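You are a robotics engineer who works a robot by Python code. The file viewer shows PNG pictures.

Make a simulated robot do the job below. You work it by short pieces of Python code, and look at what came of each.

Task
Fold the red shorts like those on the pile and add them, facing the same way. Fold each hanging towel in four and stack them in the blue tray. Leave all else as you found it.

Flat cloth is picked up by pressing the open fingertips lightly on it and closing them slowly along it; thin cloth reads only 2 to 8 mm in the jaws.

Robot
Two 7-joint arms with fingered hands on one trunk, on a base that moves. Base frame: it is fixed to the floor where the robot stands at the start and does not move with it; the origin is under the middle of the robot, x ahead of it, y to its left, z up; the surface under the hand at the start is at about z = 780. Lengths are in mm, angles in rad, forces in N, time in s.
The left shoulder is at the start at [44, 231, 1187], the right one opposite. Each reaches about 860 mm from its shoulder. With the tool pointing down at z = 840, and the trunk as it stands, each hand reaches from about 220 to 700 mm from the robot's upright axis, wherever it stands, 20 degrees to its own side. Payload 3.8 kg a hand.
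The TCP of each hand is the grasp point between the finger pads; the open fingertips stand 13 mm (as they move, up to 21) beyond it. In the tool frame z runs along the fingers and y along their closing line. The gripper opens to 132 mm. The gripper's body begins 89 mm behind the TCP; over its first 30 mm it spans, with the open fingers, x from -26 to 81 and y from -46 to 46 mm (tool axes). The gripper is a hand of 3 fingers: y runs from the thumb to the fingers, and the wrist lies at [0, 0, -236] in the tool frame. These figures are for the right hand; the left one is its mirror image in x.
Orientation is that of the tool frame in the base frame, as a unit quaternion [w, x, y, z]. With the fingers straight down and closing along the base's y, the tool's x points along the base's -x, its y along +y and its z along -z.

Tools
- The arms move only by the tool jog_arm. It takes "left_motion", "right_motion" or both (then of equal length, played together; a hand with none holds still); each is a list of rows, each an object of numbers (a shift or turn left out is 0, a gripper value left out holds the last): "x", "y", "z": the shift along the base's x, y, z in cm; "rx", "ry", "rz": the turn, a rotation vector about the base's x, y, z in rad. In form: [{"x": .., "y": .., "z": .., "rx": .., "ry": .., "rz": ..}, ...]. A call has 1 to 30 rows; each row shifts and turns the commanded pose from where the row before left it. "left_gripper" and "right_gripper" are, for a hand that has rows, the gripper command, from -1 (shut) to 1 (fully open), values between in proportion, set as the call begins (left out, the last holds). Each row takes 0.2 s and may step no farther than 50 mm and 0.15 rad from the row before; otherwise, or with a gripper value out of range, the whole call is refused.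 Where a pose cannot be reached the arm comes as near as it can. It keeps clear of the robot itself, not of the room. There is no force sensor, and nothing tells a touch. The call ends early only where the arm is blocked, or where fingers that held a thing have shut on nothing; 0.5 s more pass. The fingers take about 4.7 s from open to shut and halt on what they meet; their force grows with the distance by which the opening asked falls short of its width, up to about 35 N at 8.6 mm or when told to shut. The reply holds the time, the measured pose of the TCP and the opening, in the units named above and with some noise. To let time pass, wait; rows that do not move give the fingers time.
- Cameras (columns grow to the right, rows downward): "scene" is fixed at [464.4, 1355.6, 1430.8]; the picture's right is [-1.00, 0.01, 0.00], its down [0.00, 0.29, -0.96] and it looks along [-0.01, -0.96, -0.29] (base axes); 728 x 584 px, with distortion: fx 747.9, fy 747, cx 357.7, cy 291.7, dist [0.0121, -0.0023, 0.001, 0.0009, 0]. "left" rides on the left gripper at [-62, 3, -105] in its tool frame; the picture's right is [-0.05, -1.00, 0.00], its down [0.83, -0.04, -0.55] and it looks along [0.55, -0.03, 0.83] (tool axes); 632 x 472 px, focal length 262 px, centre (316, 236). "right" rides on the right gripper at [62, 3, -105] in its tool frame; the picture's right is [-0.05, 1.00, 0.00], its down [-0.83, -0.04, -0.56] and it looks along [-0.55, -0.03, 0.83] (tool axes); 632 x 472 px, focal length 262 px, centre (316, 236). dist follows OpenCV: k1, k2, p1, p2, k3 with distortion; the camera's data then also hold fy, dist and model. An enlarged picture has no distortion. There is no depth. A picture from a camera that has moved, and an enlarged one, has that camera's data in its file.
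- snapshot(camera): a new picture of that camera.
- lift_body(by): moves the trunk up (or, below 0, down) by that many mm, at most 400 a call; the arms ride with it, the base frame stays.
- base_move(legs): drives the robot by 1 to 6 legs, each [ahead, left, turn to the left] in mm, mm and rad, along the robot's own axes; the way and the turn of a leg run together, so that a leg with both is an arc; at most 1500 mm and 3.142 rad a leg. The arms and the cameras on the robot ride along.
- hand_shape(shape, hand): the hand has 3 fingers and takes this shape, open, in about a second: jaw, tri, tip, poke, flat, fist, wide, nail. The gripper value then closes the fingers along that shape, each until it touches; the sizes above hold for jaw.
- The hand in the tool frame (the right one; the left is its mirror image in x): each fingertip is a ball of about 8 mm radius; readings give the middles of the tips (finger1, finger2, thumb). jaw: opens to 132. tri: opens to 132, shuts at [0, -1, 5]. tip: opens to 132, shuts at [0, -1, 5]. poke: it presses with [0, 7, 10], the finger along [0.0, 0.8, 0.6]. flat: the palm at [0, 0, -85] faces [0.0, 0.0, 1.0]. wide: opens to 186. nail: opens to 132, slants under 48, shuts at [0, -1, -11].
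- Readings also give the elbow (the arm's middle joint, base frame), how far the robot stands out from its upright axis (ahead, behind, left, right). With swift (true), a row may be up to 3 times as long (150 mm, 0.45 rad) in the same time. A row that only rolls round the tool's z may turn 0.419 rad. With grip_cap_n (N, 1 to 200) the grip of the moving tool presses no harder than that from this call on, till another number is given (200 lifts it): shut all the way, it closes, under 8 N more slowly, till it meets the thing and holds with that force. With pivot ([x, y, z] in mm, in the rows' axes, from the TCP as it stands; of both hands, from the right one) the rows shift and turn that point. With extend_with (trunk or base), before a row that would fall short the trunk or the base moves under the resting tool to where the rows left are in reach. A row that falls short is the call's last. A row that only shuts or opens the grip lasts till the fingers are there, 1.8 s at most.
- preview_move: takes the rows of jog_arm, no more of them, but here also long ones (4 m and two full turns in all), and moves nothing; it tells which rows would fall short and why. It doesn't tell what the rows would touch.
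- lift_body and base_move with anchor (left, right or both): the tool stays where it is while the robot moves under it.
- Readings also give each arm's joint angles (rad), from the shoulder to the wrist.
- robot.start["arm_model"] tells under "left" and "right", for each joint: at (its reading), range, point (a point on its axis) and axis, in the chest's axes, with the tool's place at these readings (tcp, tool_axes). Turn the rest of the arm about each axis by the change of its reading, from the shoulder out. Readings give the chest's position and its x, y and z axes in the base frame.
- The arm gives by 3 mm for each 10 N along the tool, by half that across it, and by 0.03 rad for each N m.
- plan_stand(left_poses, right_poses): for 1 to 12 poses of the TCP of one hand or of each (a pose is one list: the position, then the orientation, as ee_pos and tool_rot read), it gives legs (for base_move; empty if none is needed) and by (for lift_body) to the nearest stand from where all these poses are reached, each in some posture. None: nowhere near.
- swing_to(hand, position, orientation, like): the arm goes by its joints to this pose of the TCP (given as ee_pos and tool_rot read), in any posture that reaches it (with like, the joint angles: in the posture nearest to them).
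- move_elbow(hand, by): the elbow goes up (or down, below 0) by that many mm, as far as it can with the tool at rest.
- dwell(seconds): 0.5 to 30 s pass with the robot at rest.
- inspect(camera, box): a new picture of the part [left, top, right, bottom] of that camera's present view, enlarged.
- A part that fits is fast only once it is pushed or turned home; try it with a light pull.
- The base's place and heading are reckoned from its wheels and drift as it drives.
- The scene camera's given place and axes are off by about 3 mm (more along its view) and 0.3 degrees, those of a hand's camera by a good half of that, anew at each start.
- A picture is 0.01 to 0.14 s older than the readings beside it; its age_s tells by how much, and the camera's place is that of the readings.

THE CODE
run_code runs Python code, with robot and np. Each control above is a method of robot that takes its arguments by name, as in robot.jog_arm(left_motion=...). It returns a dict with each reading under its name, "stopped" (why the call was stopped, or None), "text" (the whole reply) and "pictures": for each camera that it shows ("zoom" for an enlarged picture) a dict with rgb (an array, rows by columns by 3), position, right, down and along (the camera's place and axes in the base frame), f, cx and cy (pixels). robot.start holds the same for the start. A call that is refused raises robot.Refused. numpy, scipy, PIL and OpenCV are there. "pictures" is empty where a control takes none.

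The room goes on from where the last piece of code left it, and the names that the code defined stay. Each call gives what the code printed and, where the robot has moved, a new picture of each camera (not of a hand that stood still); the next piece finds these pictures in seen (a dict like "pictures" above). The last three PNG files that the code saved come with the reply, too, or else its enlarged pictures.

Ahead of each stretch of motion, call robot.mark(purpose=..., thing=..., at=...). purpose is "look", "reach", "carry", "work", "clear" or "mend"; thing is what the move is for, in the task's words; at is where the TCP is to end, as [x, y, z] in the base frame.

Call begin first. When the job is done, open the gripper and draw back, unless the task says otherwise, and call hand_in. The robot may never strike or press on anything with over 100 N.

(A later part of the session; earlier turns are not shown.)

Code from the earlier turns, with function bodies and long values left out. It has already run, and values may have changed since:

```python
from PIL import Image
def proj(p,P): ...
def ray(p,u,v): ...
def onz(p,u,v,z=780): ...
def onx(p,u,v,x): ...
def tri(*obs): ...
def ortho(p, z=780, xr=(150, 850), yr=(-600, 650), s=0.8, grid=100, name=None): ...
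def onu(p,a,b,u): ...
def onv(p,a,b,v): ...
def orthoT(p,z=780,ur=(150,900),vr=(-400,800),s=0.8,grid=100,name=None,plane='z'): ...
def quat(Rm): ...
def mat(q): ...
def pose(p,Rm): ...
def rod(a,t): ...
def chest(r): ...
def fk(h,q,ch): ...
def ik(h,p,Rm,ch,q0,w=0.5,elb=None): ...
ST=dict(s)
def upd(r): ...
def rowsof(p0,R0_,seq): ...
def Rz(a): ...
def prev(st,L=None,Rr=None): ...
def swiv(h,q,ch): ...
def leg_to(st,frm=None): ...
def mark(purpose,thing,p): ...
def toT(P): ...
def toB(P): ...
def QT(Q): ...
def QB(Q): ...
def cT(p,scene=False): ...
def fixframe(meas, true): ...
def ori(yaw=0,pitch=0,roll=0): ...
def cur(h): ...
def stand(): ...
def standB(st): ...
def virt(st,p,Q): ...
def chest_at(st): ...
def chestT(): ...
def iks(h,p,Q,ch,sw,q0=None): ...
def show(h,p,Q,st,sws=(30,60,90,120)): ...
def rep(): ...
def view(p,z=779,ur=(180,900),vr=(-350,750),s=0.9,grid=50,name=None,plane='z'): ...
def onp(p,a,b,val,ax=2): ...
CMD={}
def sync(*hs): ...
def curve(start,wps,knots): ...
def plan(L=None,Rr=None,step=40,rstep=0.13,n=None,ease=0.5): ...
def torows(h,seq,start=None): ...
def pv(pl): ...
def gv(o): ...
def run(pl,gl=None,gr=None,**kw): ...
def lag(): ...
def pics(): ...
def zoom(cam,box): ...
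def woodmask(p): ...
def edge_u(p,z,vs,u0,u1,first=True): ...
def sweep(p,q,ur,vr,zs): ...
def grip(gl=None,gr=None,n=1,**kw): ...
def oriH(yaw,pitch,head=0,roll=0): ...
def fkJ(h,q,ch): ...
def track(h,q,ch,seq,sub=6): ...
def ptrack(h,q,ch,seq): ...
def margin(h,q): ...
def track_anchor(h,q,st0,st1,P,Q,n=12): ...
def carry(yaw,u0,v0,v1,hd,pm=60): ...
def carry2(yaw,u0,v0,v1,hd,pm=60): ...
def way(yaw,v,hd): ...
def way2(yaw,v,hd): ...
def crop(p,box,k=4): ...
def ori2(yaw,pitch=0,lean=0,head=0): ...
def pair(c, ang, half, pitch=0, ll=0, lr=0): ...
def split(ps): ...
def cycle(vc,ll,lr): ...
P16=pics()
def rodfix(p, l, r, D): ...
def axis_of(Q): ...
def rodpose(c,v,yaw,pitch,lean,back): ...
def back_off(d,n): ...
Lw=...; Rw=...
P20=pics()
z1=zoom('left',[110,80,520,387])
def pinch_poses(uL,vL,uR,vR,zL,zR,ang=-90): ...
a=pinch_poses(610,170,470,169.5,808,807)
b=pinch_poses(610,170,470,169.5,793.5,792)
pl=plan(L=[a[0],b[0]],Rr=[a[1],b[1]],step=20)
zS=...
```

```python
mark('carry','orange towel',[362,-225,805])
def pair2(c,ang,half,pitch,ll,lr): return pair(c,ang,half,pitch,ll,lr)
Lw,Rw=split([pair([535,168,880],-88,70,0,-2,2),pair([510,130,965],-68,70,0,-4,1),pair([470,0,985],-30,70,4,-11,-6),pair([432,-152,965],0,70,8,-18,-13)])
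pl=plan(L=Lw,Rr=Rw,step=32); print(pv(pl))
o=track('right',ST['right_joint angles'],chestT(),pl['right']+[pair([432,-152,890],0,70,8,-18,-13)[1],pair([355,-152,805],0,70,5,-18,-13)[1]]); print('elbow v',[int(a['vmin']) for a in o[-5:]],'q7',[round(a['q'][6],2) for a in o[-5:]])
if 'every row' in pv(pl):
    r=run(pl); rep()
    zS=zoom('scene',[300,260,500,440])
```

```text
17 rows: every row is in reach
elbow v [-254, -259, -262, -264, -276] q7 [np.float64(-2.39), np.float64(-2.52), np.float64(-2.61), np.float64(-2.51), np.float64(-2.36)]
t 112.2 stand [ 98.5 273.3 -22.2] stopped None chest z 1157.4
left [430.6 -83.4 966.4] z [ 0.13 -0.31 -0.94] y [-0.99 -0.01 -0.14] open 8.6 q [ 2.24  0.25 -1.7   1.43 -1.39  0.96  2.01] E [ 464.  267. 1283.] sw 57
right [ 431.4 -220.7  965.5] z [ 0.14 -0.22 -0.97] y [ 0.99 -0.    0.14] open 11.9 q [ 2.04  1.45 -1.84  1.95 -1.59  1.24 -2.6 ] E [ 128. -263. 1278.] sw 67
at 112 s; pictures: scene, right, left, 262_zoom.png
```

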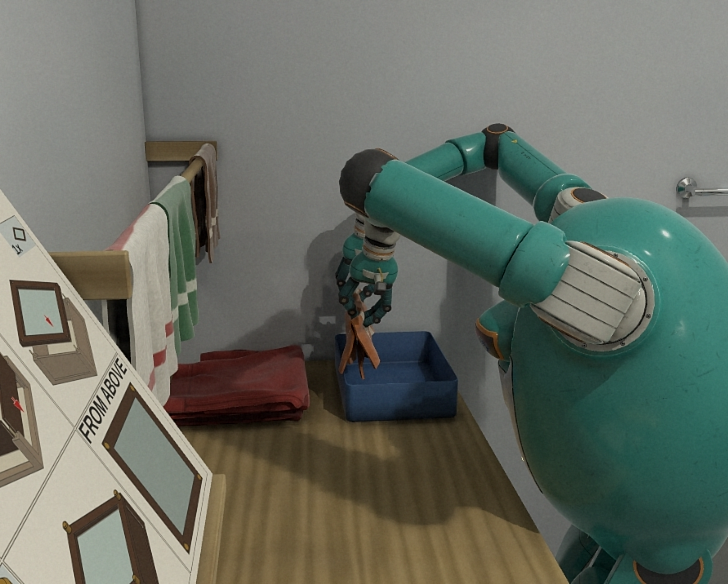

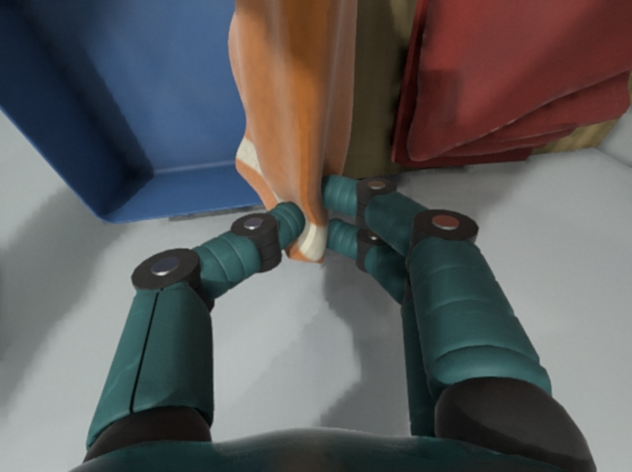

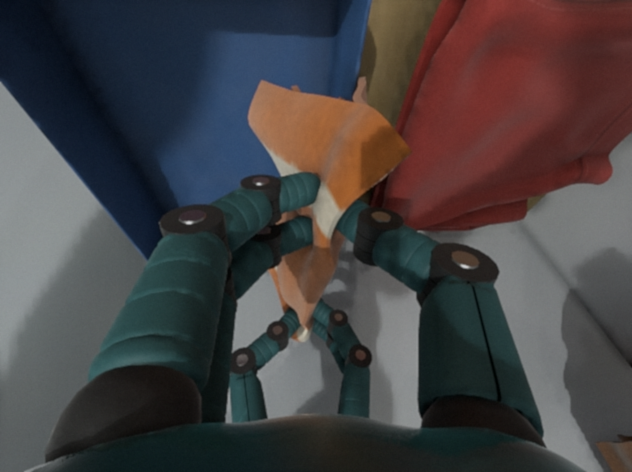

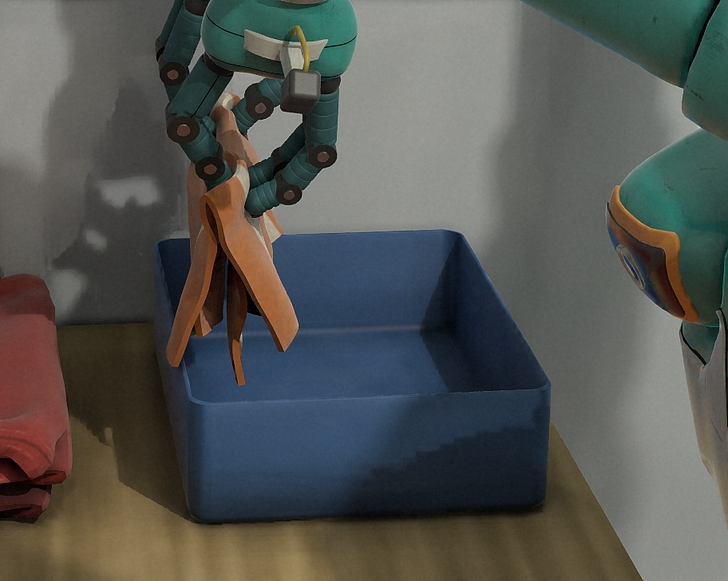

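```python
P21=pics()
a=view(P21['right'],850,ur=(230,600),vr=(-360,40),s=1.5,grid=20); b=view(P21['left'],850,ur=(230,600),vr=(-360,40),s=1.5,grid=20)
Image.fromarray(np.hstack([a,b])).save('a.png')
a=view(P16['right'],850,ur=(230,600),vr=(-360,40),s=1.5,grid=20); b=view(P16['left'],850,ur=(230,600),vr=(-360,40),s=1.5,grid=20)
Image.fromarray(np.hstack([a,b])).save('b.png')
print([onp(zS,*p,-50,1).round() for p in [(175,363),(240,383),(285,348),(200,335)]])
```

```text
[array([486., -50., 856.]), array([446., -50., 841.]), array([419., -50., 863.]), array([471., -50., 874.])]
at 112 s; pictures: a.png, b.png
```

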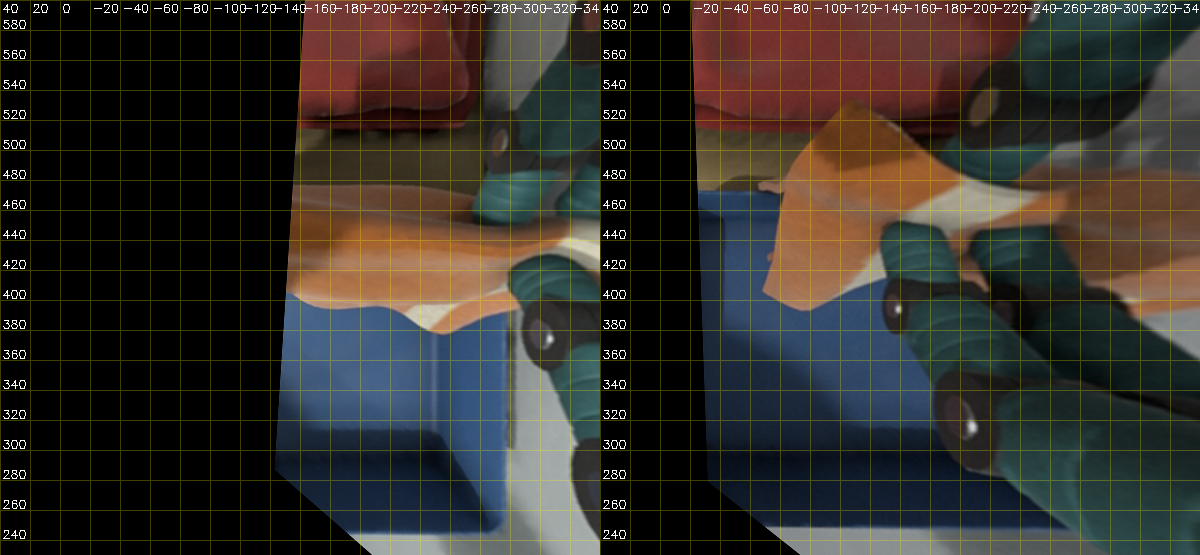

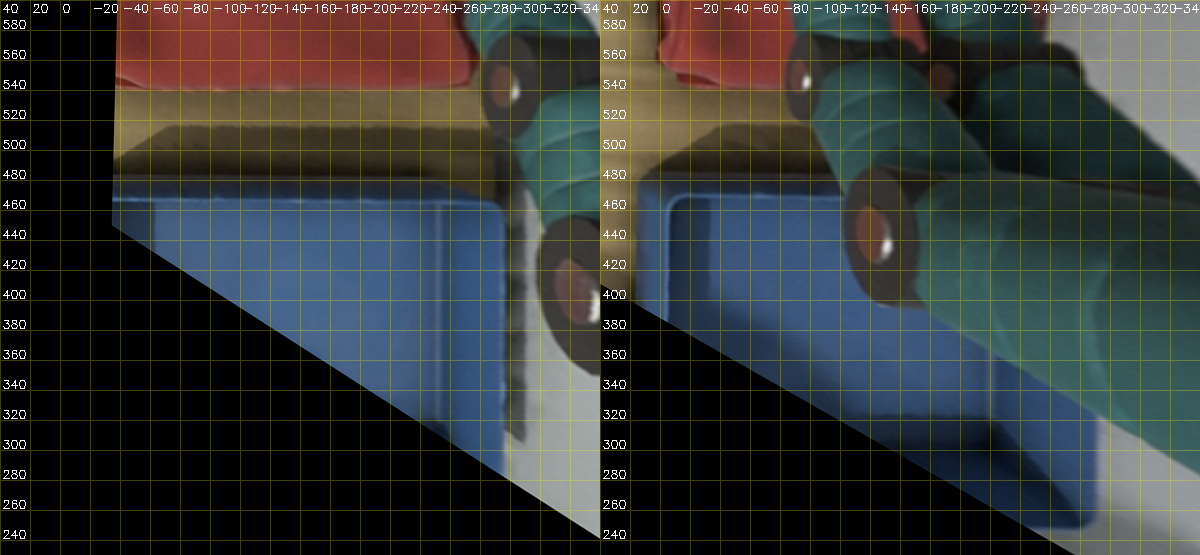

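```python
def tray_way(half,vc,zend,first=True):
    w=[pair([492,vc,950],0,half,18,-21,-17),pair([478,vc,912],0,half,22,-21,-17),pair([425,vc,885],0,half,22,-21,-17),pair([385,vc,max(848,zend+28)],0,half,17,-21,-17),pair([348,vc,zend],0,half,10,-21,-17)]
    return w
Lw,Rw=split(tray_way(70,-143,806))
pl=plan(L=Lw,Rr=Rw,step=18); print(pv(pl))
o=track('right',ST['right_joint angles'],chestT(),pl['right']+[pair([332,-143,812],0,70,5,-21,-17)[1]]); print('elbow v',[int(a['vmin']) for a in o],'q7',[round(float(a['q'][6]),2) for a in o[-5:]])
```

```text
17 rows: every row is in reach
elbow v [-259, -256, -254, -254, -256, -261, -264, -268, -271, -274, -275, -276, -277, -278, -278, -278, -278, -277] q7 [-2.13, -2.13, -2.13, -2.13, -2.21]
at 115 s; pictures: scene
```

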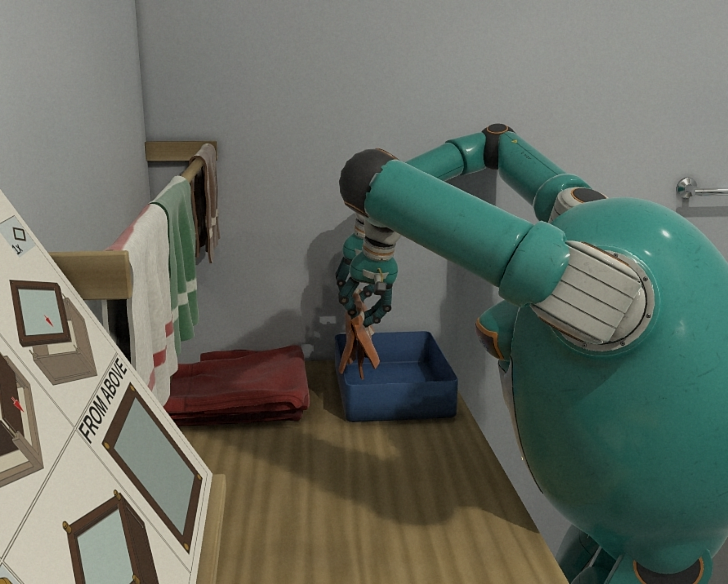

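```python
r=upd(robot.move_elbow(hand='right',by=50)); sync(); rep()
Lw,Rw=split(tray_way(70,-143,806))
pl=plan(L=Lw,Rr=Rw,step=18); print(pv(pl))
o=track('right',ST['right_joint angles'],chestT(),pl['right']+[pair([332,-143,812],0,70,5,-21,-17)[1]]); ev=min(a['vmin'] for a in o); print('elbow v',ev,'q3',min(a['q'][2] for a in o))
if 'every row' in pv(pl) and ev>-272:
    r=run(pl); rep(); lag()
    zS=zoom('scene',[300,260,500,440])
```

```text
t 118.1 stand [ 98.6 273.3 -22.2] stopped None chest z 1155.4
left [430.7 -83.9 966. ] z [ 0.13 -0.32 -0.94] y [-0.99 -0.01 -0.14] open 8.6 q [ 2.26  0.25 -1.71  1.44 -1.37  0.94  2.01] E [ 463.  266. 1286.] sw 55
right [ 431.9 -221.2  965.2] z [ 0.13 -0.22 -0.97] y [ 0.99 -0.    0.14] open 11.9 q [ 2.4   1.35 -2.31  1.94 -1.47  1.03 -2.61] E [ 143. -235. 1330.] sw 53
17 rows: every row is in reach
elbow v -255.86685204281207 q3 -2.5034486895212935
t 122.1 stand [ 98.6 273.3 -22.2] stopped None chest z 1156.0
left [348.9 -72.7 807.4] z [ 0.16 -0.35 -0.92] y [-0.98  0.   -0.18] open 8.2 q [ 2.12 -0.01 -1.92  1.53 -1.85  0.76  2.56] E [ 431.  214. 1208.] sw 52
right [ 350.4 -211.2  809.8] z [ 0.18 -0.29 -0.94] y [0.98 0.01 0.18] open 11.6 q [ 1.85  1.42 -2.17  2.2  -2.22  0.96 -2.08] E [ 132. -273. 1235.] sw 53
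left lag [0.9 0.3 1.4] rot [ 0.005 -0.003 -0.002] open 8.2 tips [[-11.9, 6.5, 3.4], [11.8, 6.2, 4.2], [0.0, -13.8, 2.9]]
right lag [2.4 1.8 3.8] rot [-0.004 -0.011  0.008] open 11.6 tips [[12.0, 8.4, 5.1], [-11.9, 10.4, 4.8], [-0.4, -12.1, 1.5]]
at 122 s; pictures: scene, right, left, 270_zoom.png
```

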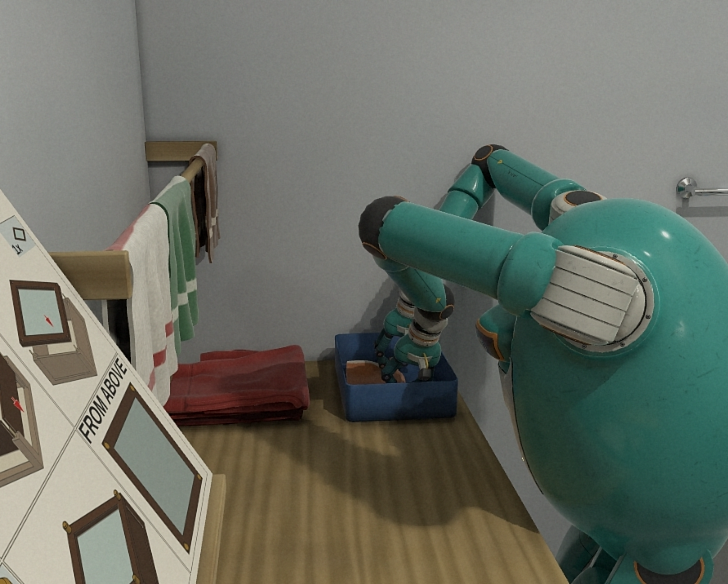

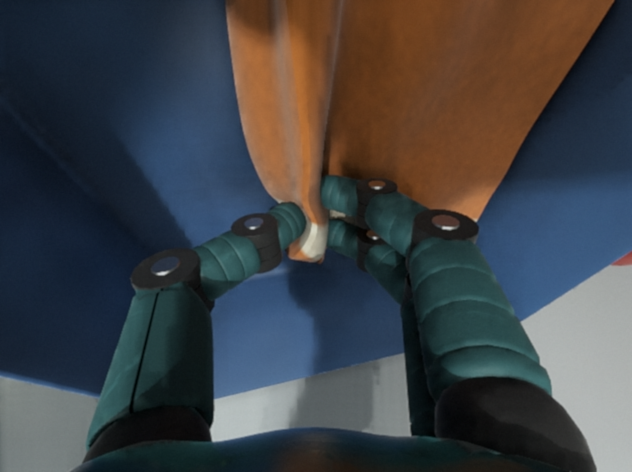

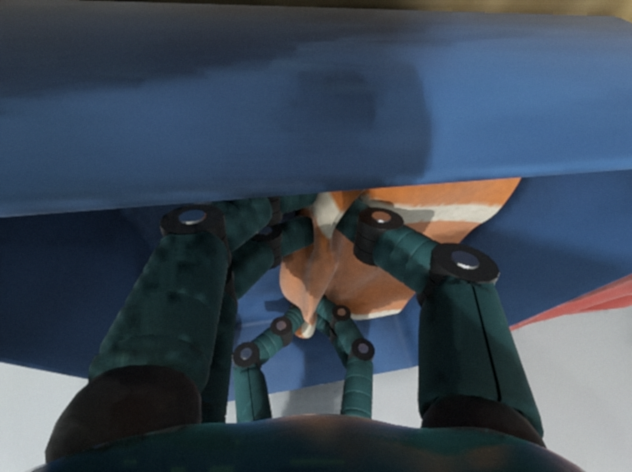

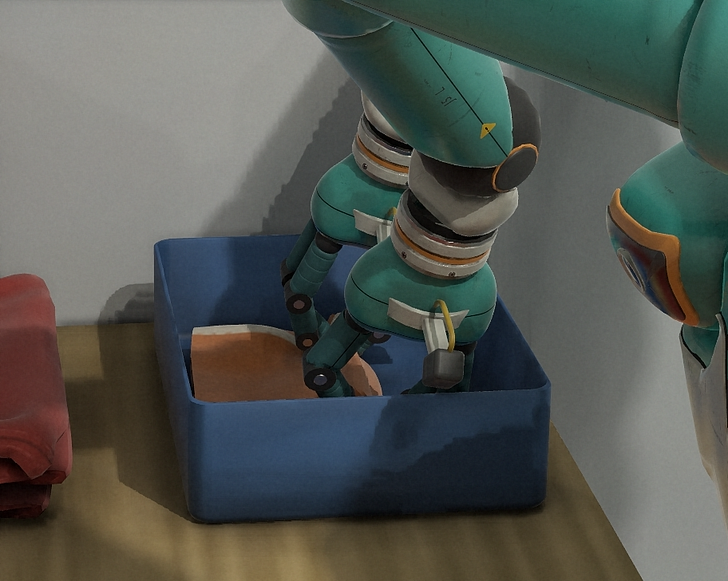

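```python
mark('clear','orange towel',[420,-130,1010])
def tray_out(half,vc,z):
    return [pair([348,vc,z+7],0,half,8,-21,-17),pair([333,vc,z+14],0,half,4,-21,-17),pair([340,vc+12,z+70],0,half+2,6,-19,-15),pair([420,vc+85,1010],0,76,14,-12,-8)]
Lw,Rw=split(tray_out(70,-143,806))
p1=plan(L=Lw[:2],Rr=Rw[:2],n=4); 
o=track('right',ST['right_joint angles'],chestT(),Rw); print('elbow v',[int(a['vmin']) for a in o])
print(pv(plan(L=Lw,Rr=Rw)))
r=run(p1,gl=40,gr=40); print(toT(ST['right_elbow']).round())
pl=plan(L=Lw[2:],Rr=Rw[2:],step=32)
if 'every row' in pv(pl): r=run(pl)
rep()
zS=zoom('scene',[320,320,470,430])
```

```text
elbow v [-271, -270, -270, -268]
7 rows: every row is in reach
[ 134. -271. 1244.]
t 126.3 stand [ 98.5 273.2 -22.2] stopped None chest z 1156.4
left [ 420.3   19.7 1009.7] z [ 0.24 -0.2  -0.95] y [-0.97  0.   -0.24] open 39.9 q [ 2.39  0.47 -1.69  1.82 -1.4   1.09  2.17] E [ 470.  324. 1346.] sw 53
right [ 420.6 -133.6 1010.4] z [ 0.24 -0.14 -0.96] y [0.97 0.   0.24] open 41.9 q [ 2.27  1.47 -1.91  2.18 -1.52  1.19 -2.39] E [ 117. -251. 1312.] sw 67
at 126 s; pictures: scene, right, left, 276_zoom.png
```

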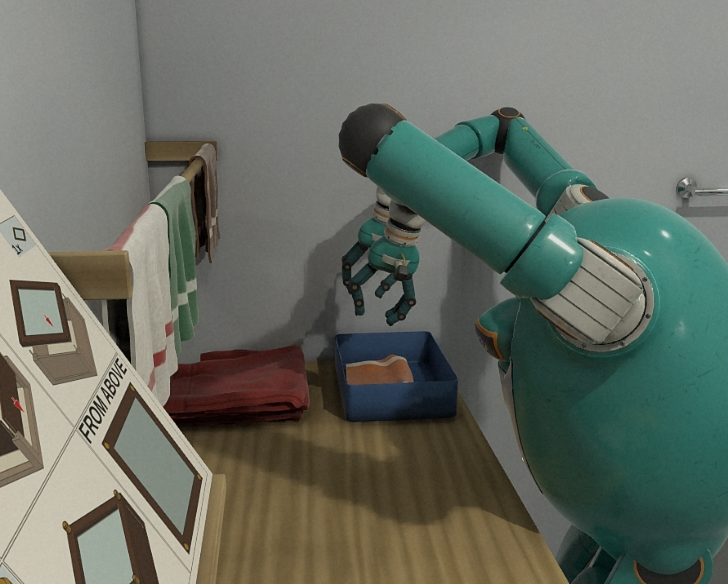

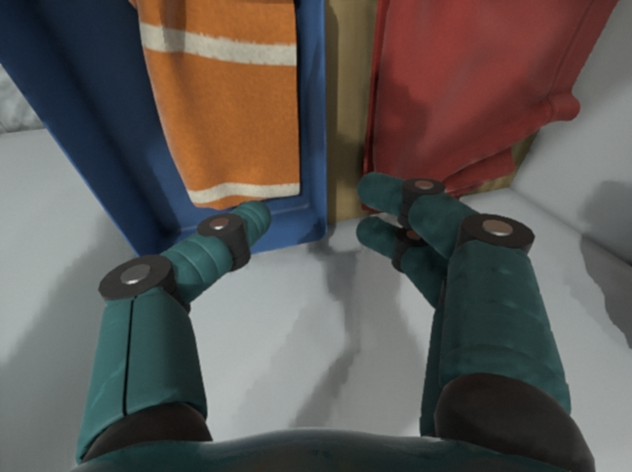

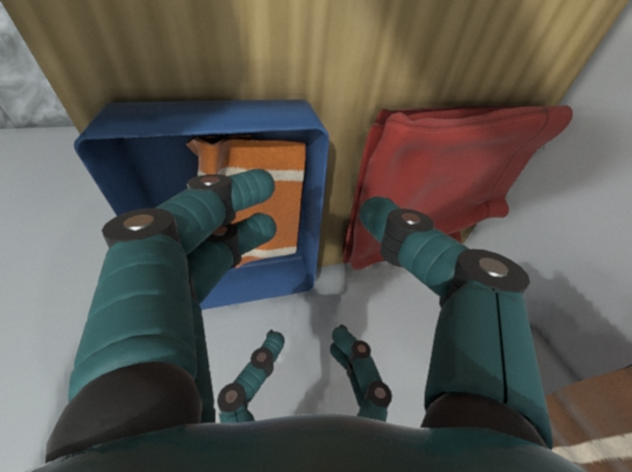

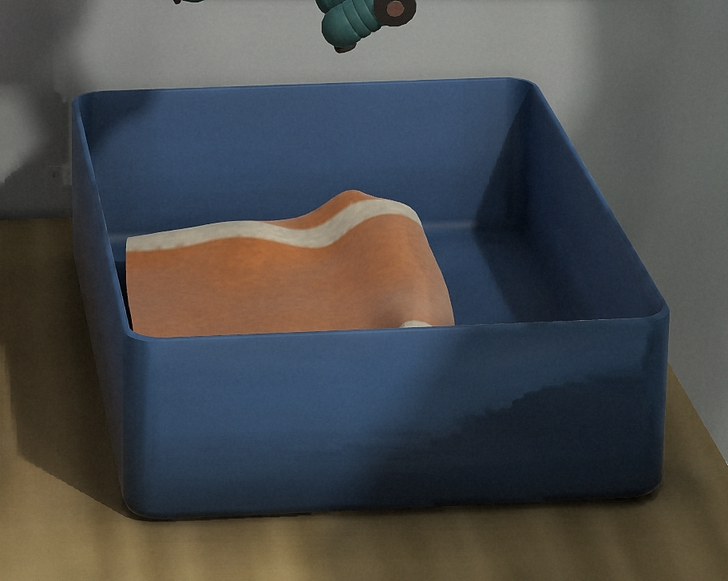

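```python
P22=pics()
z1=zoom('left',[160,110,340,290]); z2=zoom('right',[100,0,360,230])
a=view(z2,800,ur=(240,500),vr=(-300,0),s=2,grid=20); b=view(z1,800,ur=(240,500),vr=(-300,0),s=2,grid=20)
Image.fromarray(np.hstack([a,b])).save('a.png'); Image.fromarray(z1['rgb']).save('b.png'); Image.fromarray(z2['rgb']).save('c.png')
```

```text
at 126 s; pictures: a.png, b.png, c.png
```

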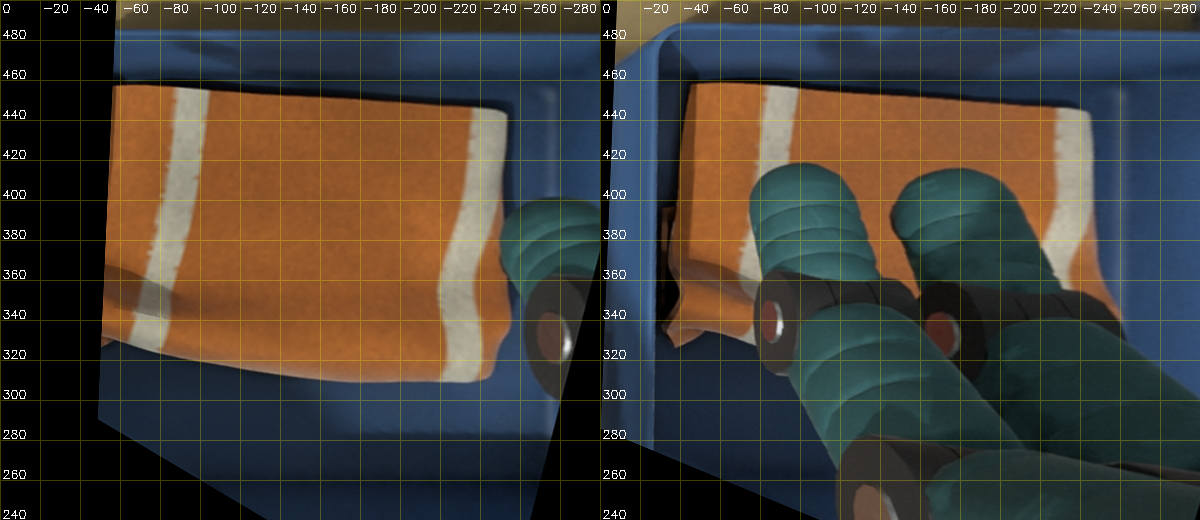

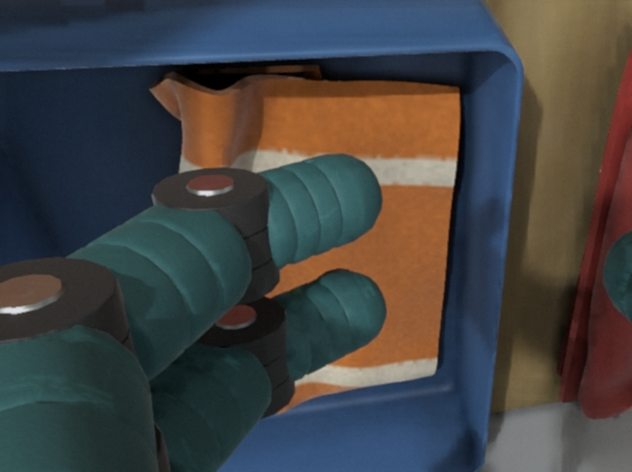

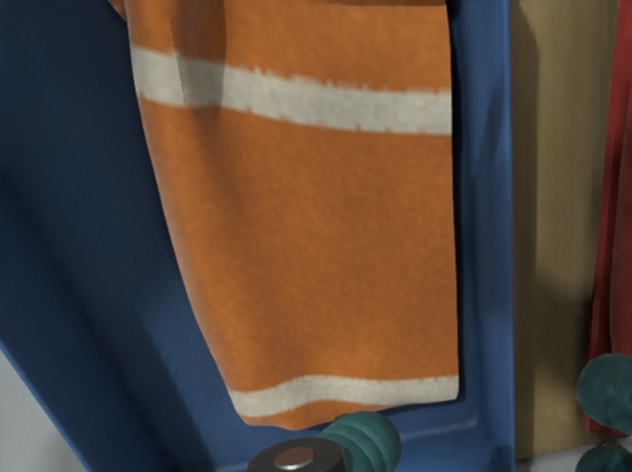

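```python
print('far right',tri((zS,127,237),(z2,459,397)),tri((z1,438,373),(z2,459,397)))
print('far left stripe',tri((z1,457,159),(z2,451,92)),tri((z1,456,186),(z2,452,133)))
print('near right stripe',tri((zS,421,222),(z2,240,418)))
print('near side by scene',[onp(zS,*p).round() for p in [(421,222,-225,1),(440,270,-160,1),(454,322,-90,1),(352,191,-250,1),(127,237,-245,1)]])
z3=zoom('left',[175,120,265,187]); im=z3['rgb'].astype(float); Image.fromarray(np.clip(255*(im/255)**0.5,0,255).astype(np.uint8)).save('a.png')
z4=zoom('right',[170,150,320,262]); im=z4['rgb'].astype(float); Image.fromarray(np.clip(255*(im/255)**0.55,0,255).astype(np.uint8)).save('b.png')
```

```text
far right (array([ 454.301, -265.447,  783.382]), [6.2, 6.2]) (array([ 449.004, -263.61 ,  782.957]), [0.8, 0.8])
far left stripe (array([459.069, -88.972, 790.655]), [0.6, 0.6]) (array([ 458.417, -105.63 ,  790.164]), [1.0, 1.0])
near right stripe (array([ 318.1  , -238.527,  800.627]), [7.9, 7.9])
near side by scene [array([ 328., -225.,  804.]), array([ 330., -160.,  808.]), array([335., -90., 813.]), array([ 357., -250.,  811.]), array([ 462., -245.,  794.])]
at 126 s; pictures: a.png, b.png
```

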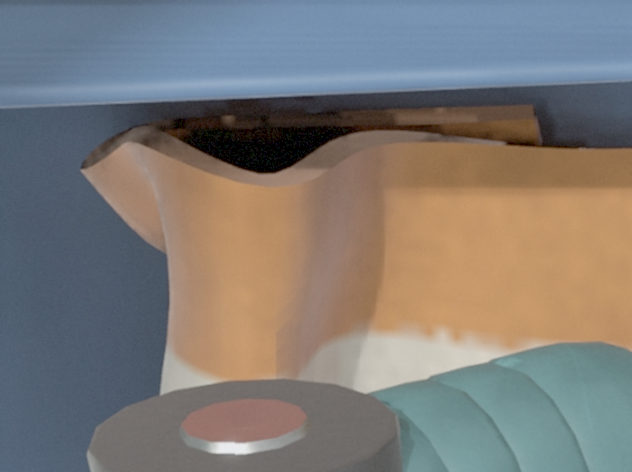

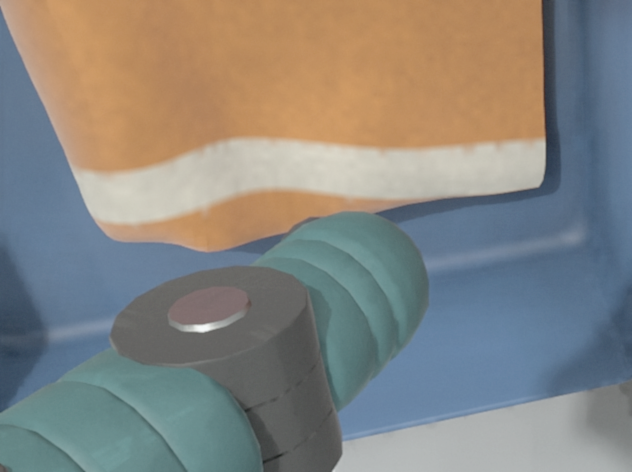

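```python
print('bottom corner',onp(z3,535,106,785).round())
mark('mend','orange towel',[345,-212,810])
QL=ori2(90,-7,-19); QR=ori2(-90,-7,-15)
def tcp_for(Q,tip_local,tip_world): return np.array(tip_world,float)-Q@np.array(tip_local,float)
tL=[0,-75.3,4]; tR=[-12,74.3,5]
print(QR@np.array([-12,74.3,5]),QR@np.array([12,74.3,5]),QL@np.array(tL))
pL=tcp_for(QL,tL,[447,-80,786.5+8]); pR=tcp_for(QR,tR,[442,-218,785.5+8]); print(pL,pR)
Lw=[(pL+[0,25,110],QL),(pL+[0,0,22],QL)]; Rw=[(pR+[0,25,110],QR),(pR+[0,0,22],QR)]
pl=plan(L=Lw,Rr=Rw,n=14); print(pv(pl))
o=track('right',ST['right_joint angles'],chestT(),Rw+[(pR,QR),(pR-[28,0,0],QR)]); print('elbow v',[int(a['vmin']) for a in o],[a['q'].round(2) for a in o[-1:]])
if 'every row' in pv(pl):
    r=run(pl,gl=132,gr=132); rep(); lag()
    zS=zoom('scene',[320,300,490,430])
```

```text
bottom corner [397. -38. 785.]
[ 73.536 -12.885 -10.766] [ 72.779  10.297 -16.931] [ 74.278  -1.302 -12.931]
[372.722 -78.698 807.431] [ 368.464 -205.115  804.266]
14 rows: every row is in reach
elbow v [-251, -251, -249, -257] [array([ 1.88,  1.26, -2.15,  2.01, -1.76,  1.08, -2.39])]
t 129.7 stand [ 98.5 273.3 -22.2] stopped None chest z 1156.4
left [373.3 -76.6 829. ] z [-0.12 -0.32 -0.94] y [-0.99  0.    0.12] open 131.0 q [ 1.95  0.15 -1.75  1.39 -1.44  0.77  2.01] E [ 480.  257. 1179.] sw 65
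right [ 368.9 -204.4  826.6] z [-0.11 -0.26 -0.96] y [ 0.99  0.01 -0.12] open 131.7 q [ 1.93  1.23 -2.12  1.94 -1.67  1.12 -2.46] E [ 193. -251. 1245.] sw 53
left lag [ 0.6  2.1 -0.4] rot [ 0.008 -0.    -0.003] open 131.0 tips [[-12.1, 73.9, 4.5], [11.8, 73.3, 5.0], [-0.1, -74.9, 4.1]]
right lag [0.4 0.8 0.3] rot [-0.001 -0.002  0.007] open 131.7 tips [[11.0, 73.8, 5.5], [-11.6, 73.8, 4.8], [-0.3, -75.2, 3.2]]
at 130 s; pictures: scene, right, left, 285_zoom.png
```

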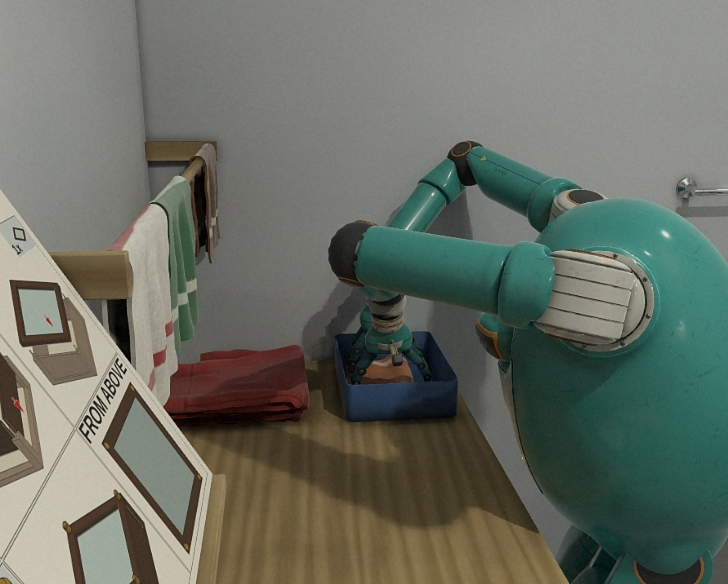

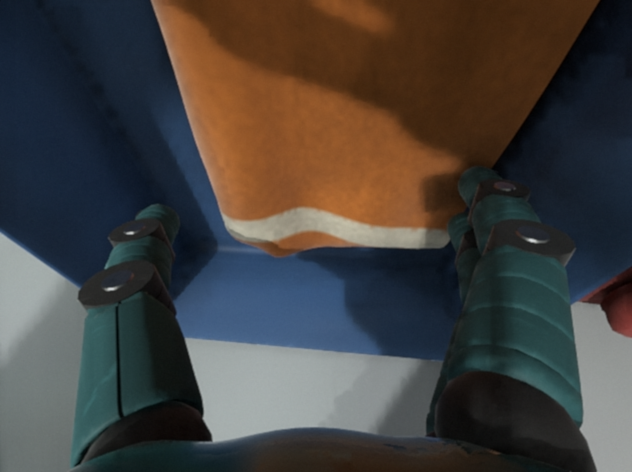

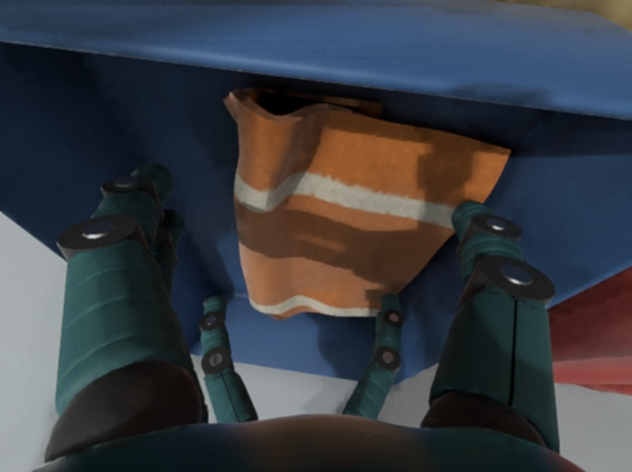

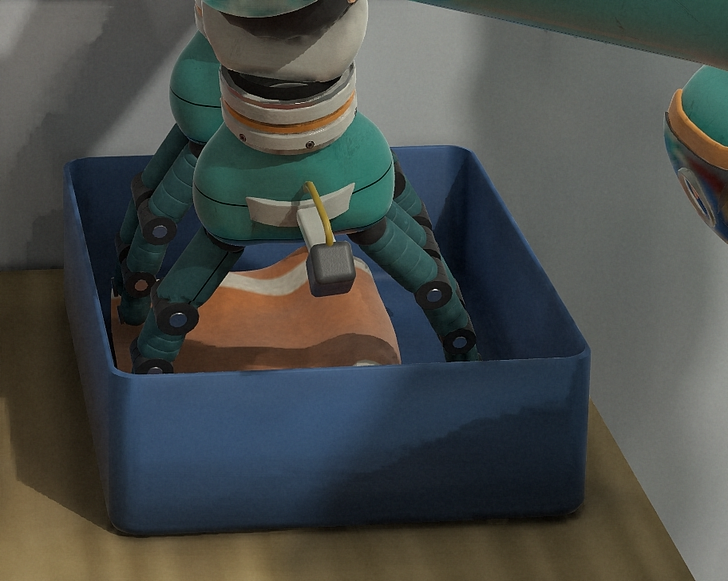

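```python
P23=pics()
a=view(P23['right'],790,ur=(280,500),vr=(-300,0),s=2,grid=20); b=view(P23['left'],790,ur=(280,500),vr=(-300,0),s=2,grid=20)
Image.fromarray(np.hstack([a,b])).save('a.png')
for h in CMD:
    p,Q=cur(h); print(h,(p+np.array(ST[h+'_fingertips'])@Q.T).round())
print('top corner',tri((P23['left'],511,150),(z1,460,88)),'bottom corner',tri((P23['left'],383,104),(z3,535,106)))
z5=zoom('left',[210,70,420,160]); im=z5['rgb'].astype(float); Image.fromarray(np.clip(255*(im/255)**0.55,0,255).astype(np.uint8)).save('b.png')
```

```text
left [[299. -66. 830.]
 [300. -89. 837.]
 [447. -78. 816.]]
right [[ 441. -195.  810.]
 [ 442. -216.  816.]
 [ 294. -206.  833.]]
top corner (array([462.004, -54.589, 784.407]), [0.8, 0.8]) bottom corner (array([396.715, -42.2  , 778.587]), [0.9, 0.9])
at 130 s; pictures: a.png, b.png
```

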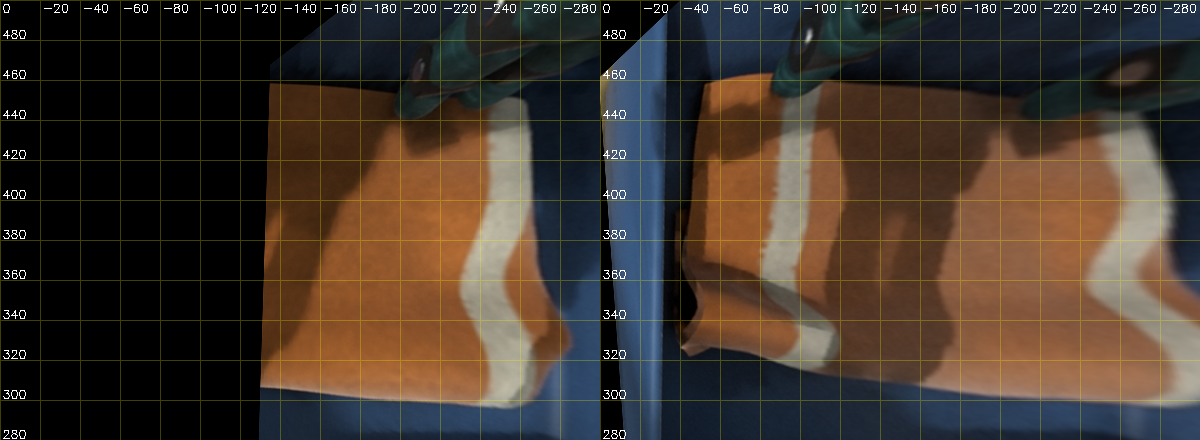

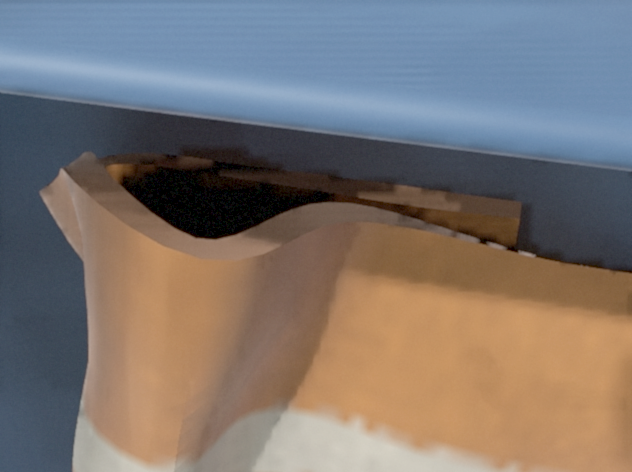

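```python
pl=plan(L=[([377,-78,805],QL)],Rr=[([372,-205,808],QR)],step=8)
r=run(pl); lag()
```

```text
left lag [-0.   1.8  1.7] rot [ 0.005 -0.006 -0.005] open 131.0 tips [[-12.1, 73.9, 4.5], [11.8, 73.3, 5.0], [-0.1, -74.9, 4.1]]
right lag [1.3 0.  1.7] rot [-0.001 -0.005  0.006] open 131.7 tips [[11.0, 73.8, 5.5], [-11.6, 73.8, 4.8], [-0.3, -75.2, 3.2]]
at 131 s; pictures: scene, right, left
```

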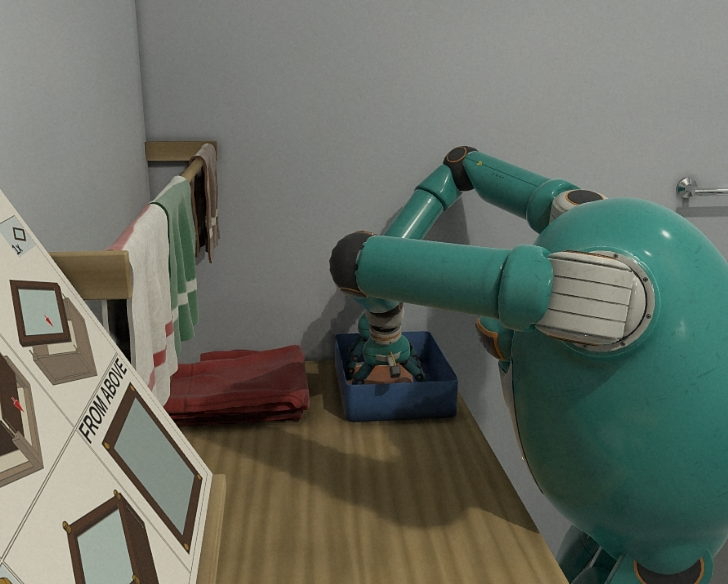

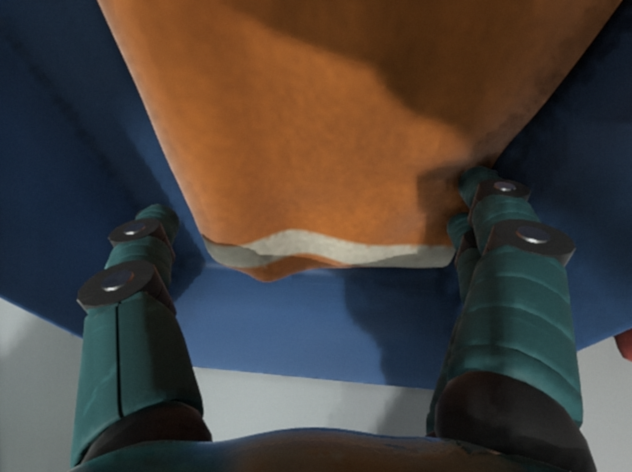

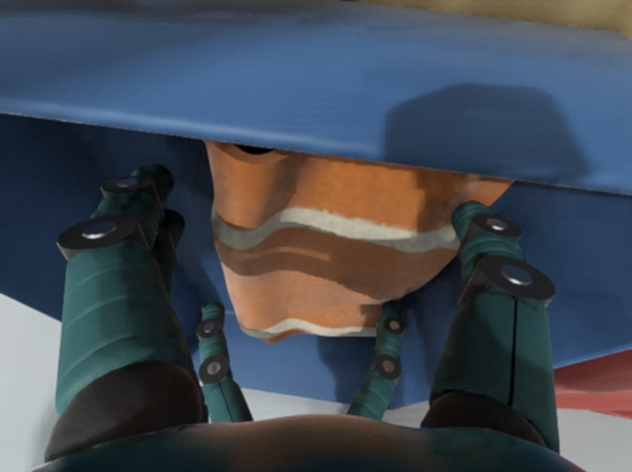

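```python
pl=plan(L=[([355,-77,805.8],QL)],Rr=[([357,-204,808.6],QR)],n=4)
r=run(pl); lag()
zS2=zoom('scene',[320,300,490,430])
```

```text
left lag [1.8 1.9 1.1] rot [ 0.007 -0.012 -0.004] open 132.0 tips [[-12.1, 73.9, 4.5], [11.8, 73.3, 5.0], [-0.6, -76.3, 3.7]]
right lag [1.2 0.9 0.4] rot [-0.001 -0.008  0.007] open 130.3 tips [[11.5, 75.3, 5.4], [-11.6, 73.8, 4.8], [-0.5, -74.7, 3.6]]
at 132 s; pictures: scene, right, left, 291_zoom.png
```

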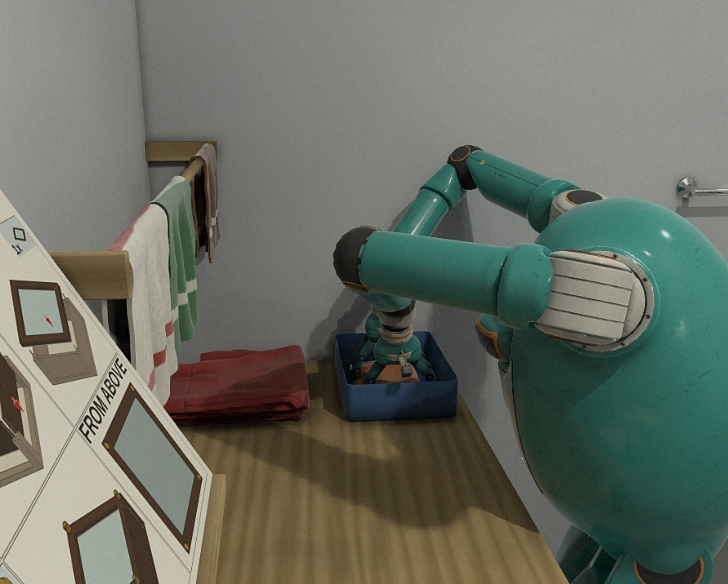

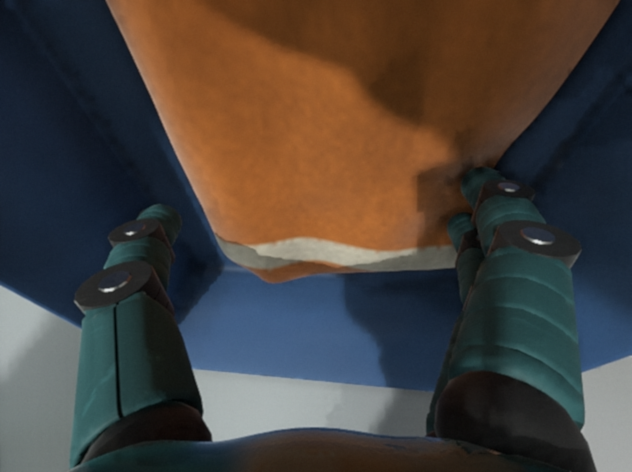

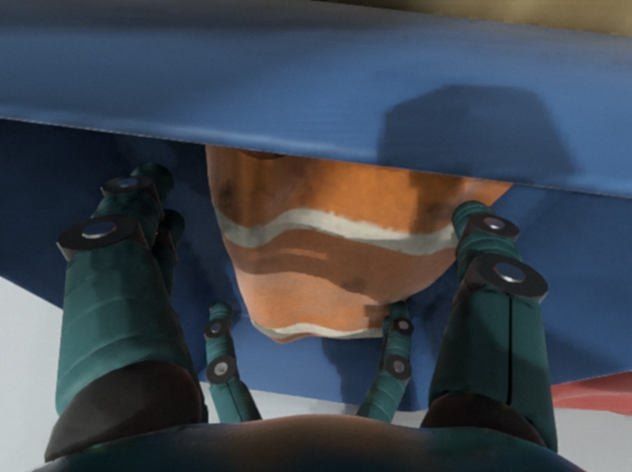

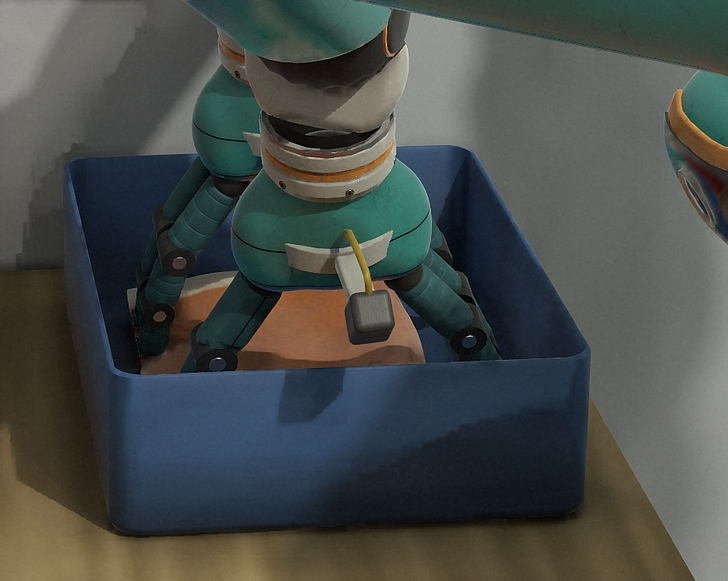

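```python
pl=plan(L=[([340,-76,805.0],QL)],Rr=[([348,-203,807.8],QR)],n=4)
r=run(pl,gl=117,gr=122); lag()
mark('clear','orange towel',[400,-165,920])
pl=plan(L=[([341,-76,830],QL),([385,-50,920],ori2(90,4,-15))],Rr=[([349,-203,832],QR),([388,-185,920],ori2(-90,4,-12))],step=25)
o=track('right',ST['right_joint angles'],chestT(),pl['right']); print('elbow v',min(a['vmin'] for a in o)); print(pv(pl))
if 'every row' in pv(pl): r=run(pl); rep()
zS2=zoom('scene',[320,320,470,430])
```

```text
left lag [1.7 1.9 1.7] rot [ 0.005 -0.009 -0.003] open 111.9 tips [[-12.5, 59.2, 6.3], [12.0, 59.5, 6.4], [0.4, -60.9, 5.9]]
right lag [1.7 0.5 1.7] rot [-0.001 -0.008  0.007] open 113.2 tips [[11.7, 61.1, 7.5], [-12.0, 59.0, 8.8], [-0.2, -55.6, 7.5]]
elbow v -260.48032749006194
6 rows: every row is in reach
t 135.5 stand [ 98.6 273.3 -22.2] stopped None chest z 1156.6
left [385.4 -48.2 919.8] z [ 0.06 -0.26 -0.96] y [-1.    0.   -0.07] open 117.5 q [ 2.2   0.25 -1.72  1.59 -1.43  0.92  2.15] E [ 470.  267. 1269.] sw 57
right [ 389.4 -185.1  920.4] z [ 0.07 -0.22 -0.97] y [1.   0.01 0.07] open 122.4 q [ 2.12  1.42 -2.05  2.11 -1.64  1.16 -2.44] E [ 136. -257. 1286.] sw 61
at 135 s; pictures: scene, right, left, 297_zoom.png
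```

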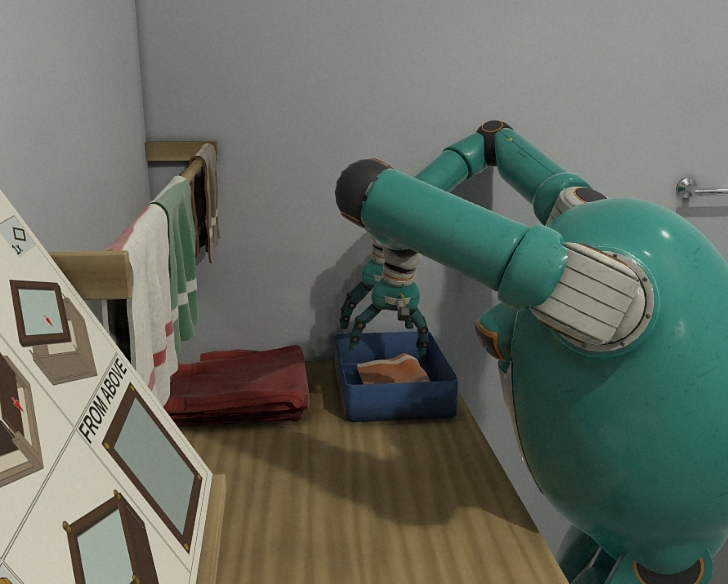

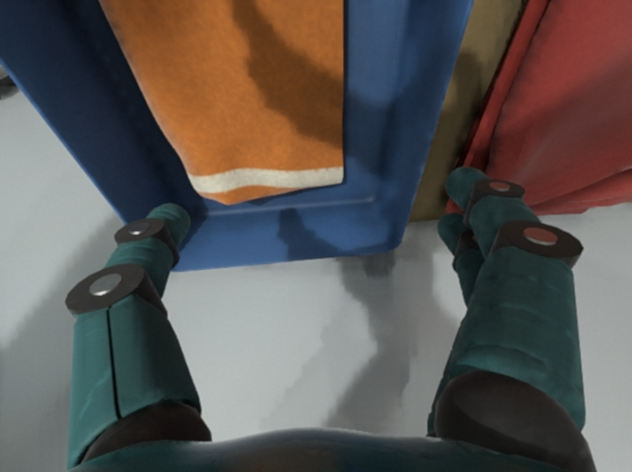

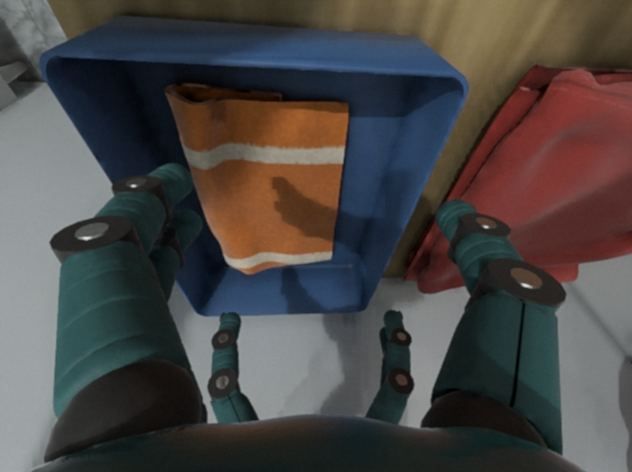

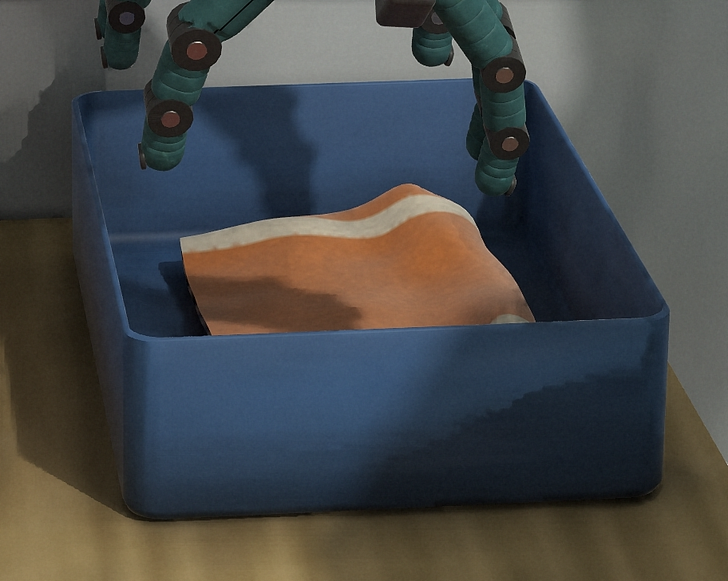

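```python
P24=pics()
def bright(p,g=0.6): return np.clip(255*(p['rgb']/255.)**g,0,255).astype(np.uint8)
z6=zoom('left',[150,60,370,160]); Image.fromarray(bright(z6)).save('b.png')
a=view(P24['right'],790,ur=(240,480),vr=(-300,0),s=2,grid=20); b=view(P24['left'],790,ur=(240,480),vr=(-300,0),s=2,grid=20)
Image.fromarray(np.hstack([a,b])).save('a.png')
print('top',onp(P24['left'],349,102,786).round(),'bottom',onp(P24['left'],282,93,781).round(),'fold',onp(P24['left'],166,90,792).round())
```

```text
top [419. -47. 786.] bottom [365. -44. 781.] fold [281. -40. 792.]
at 135 s; pictures: b.png, a.png
```

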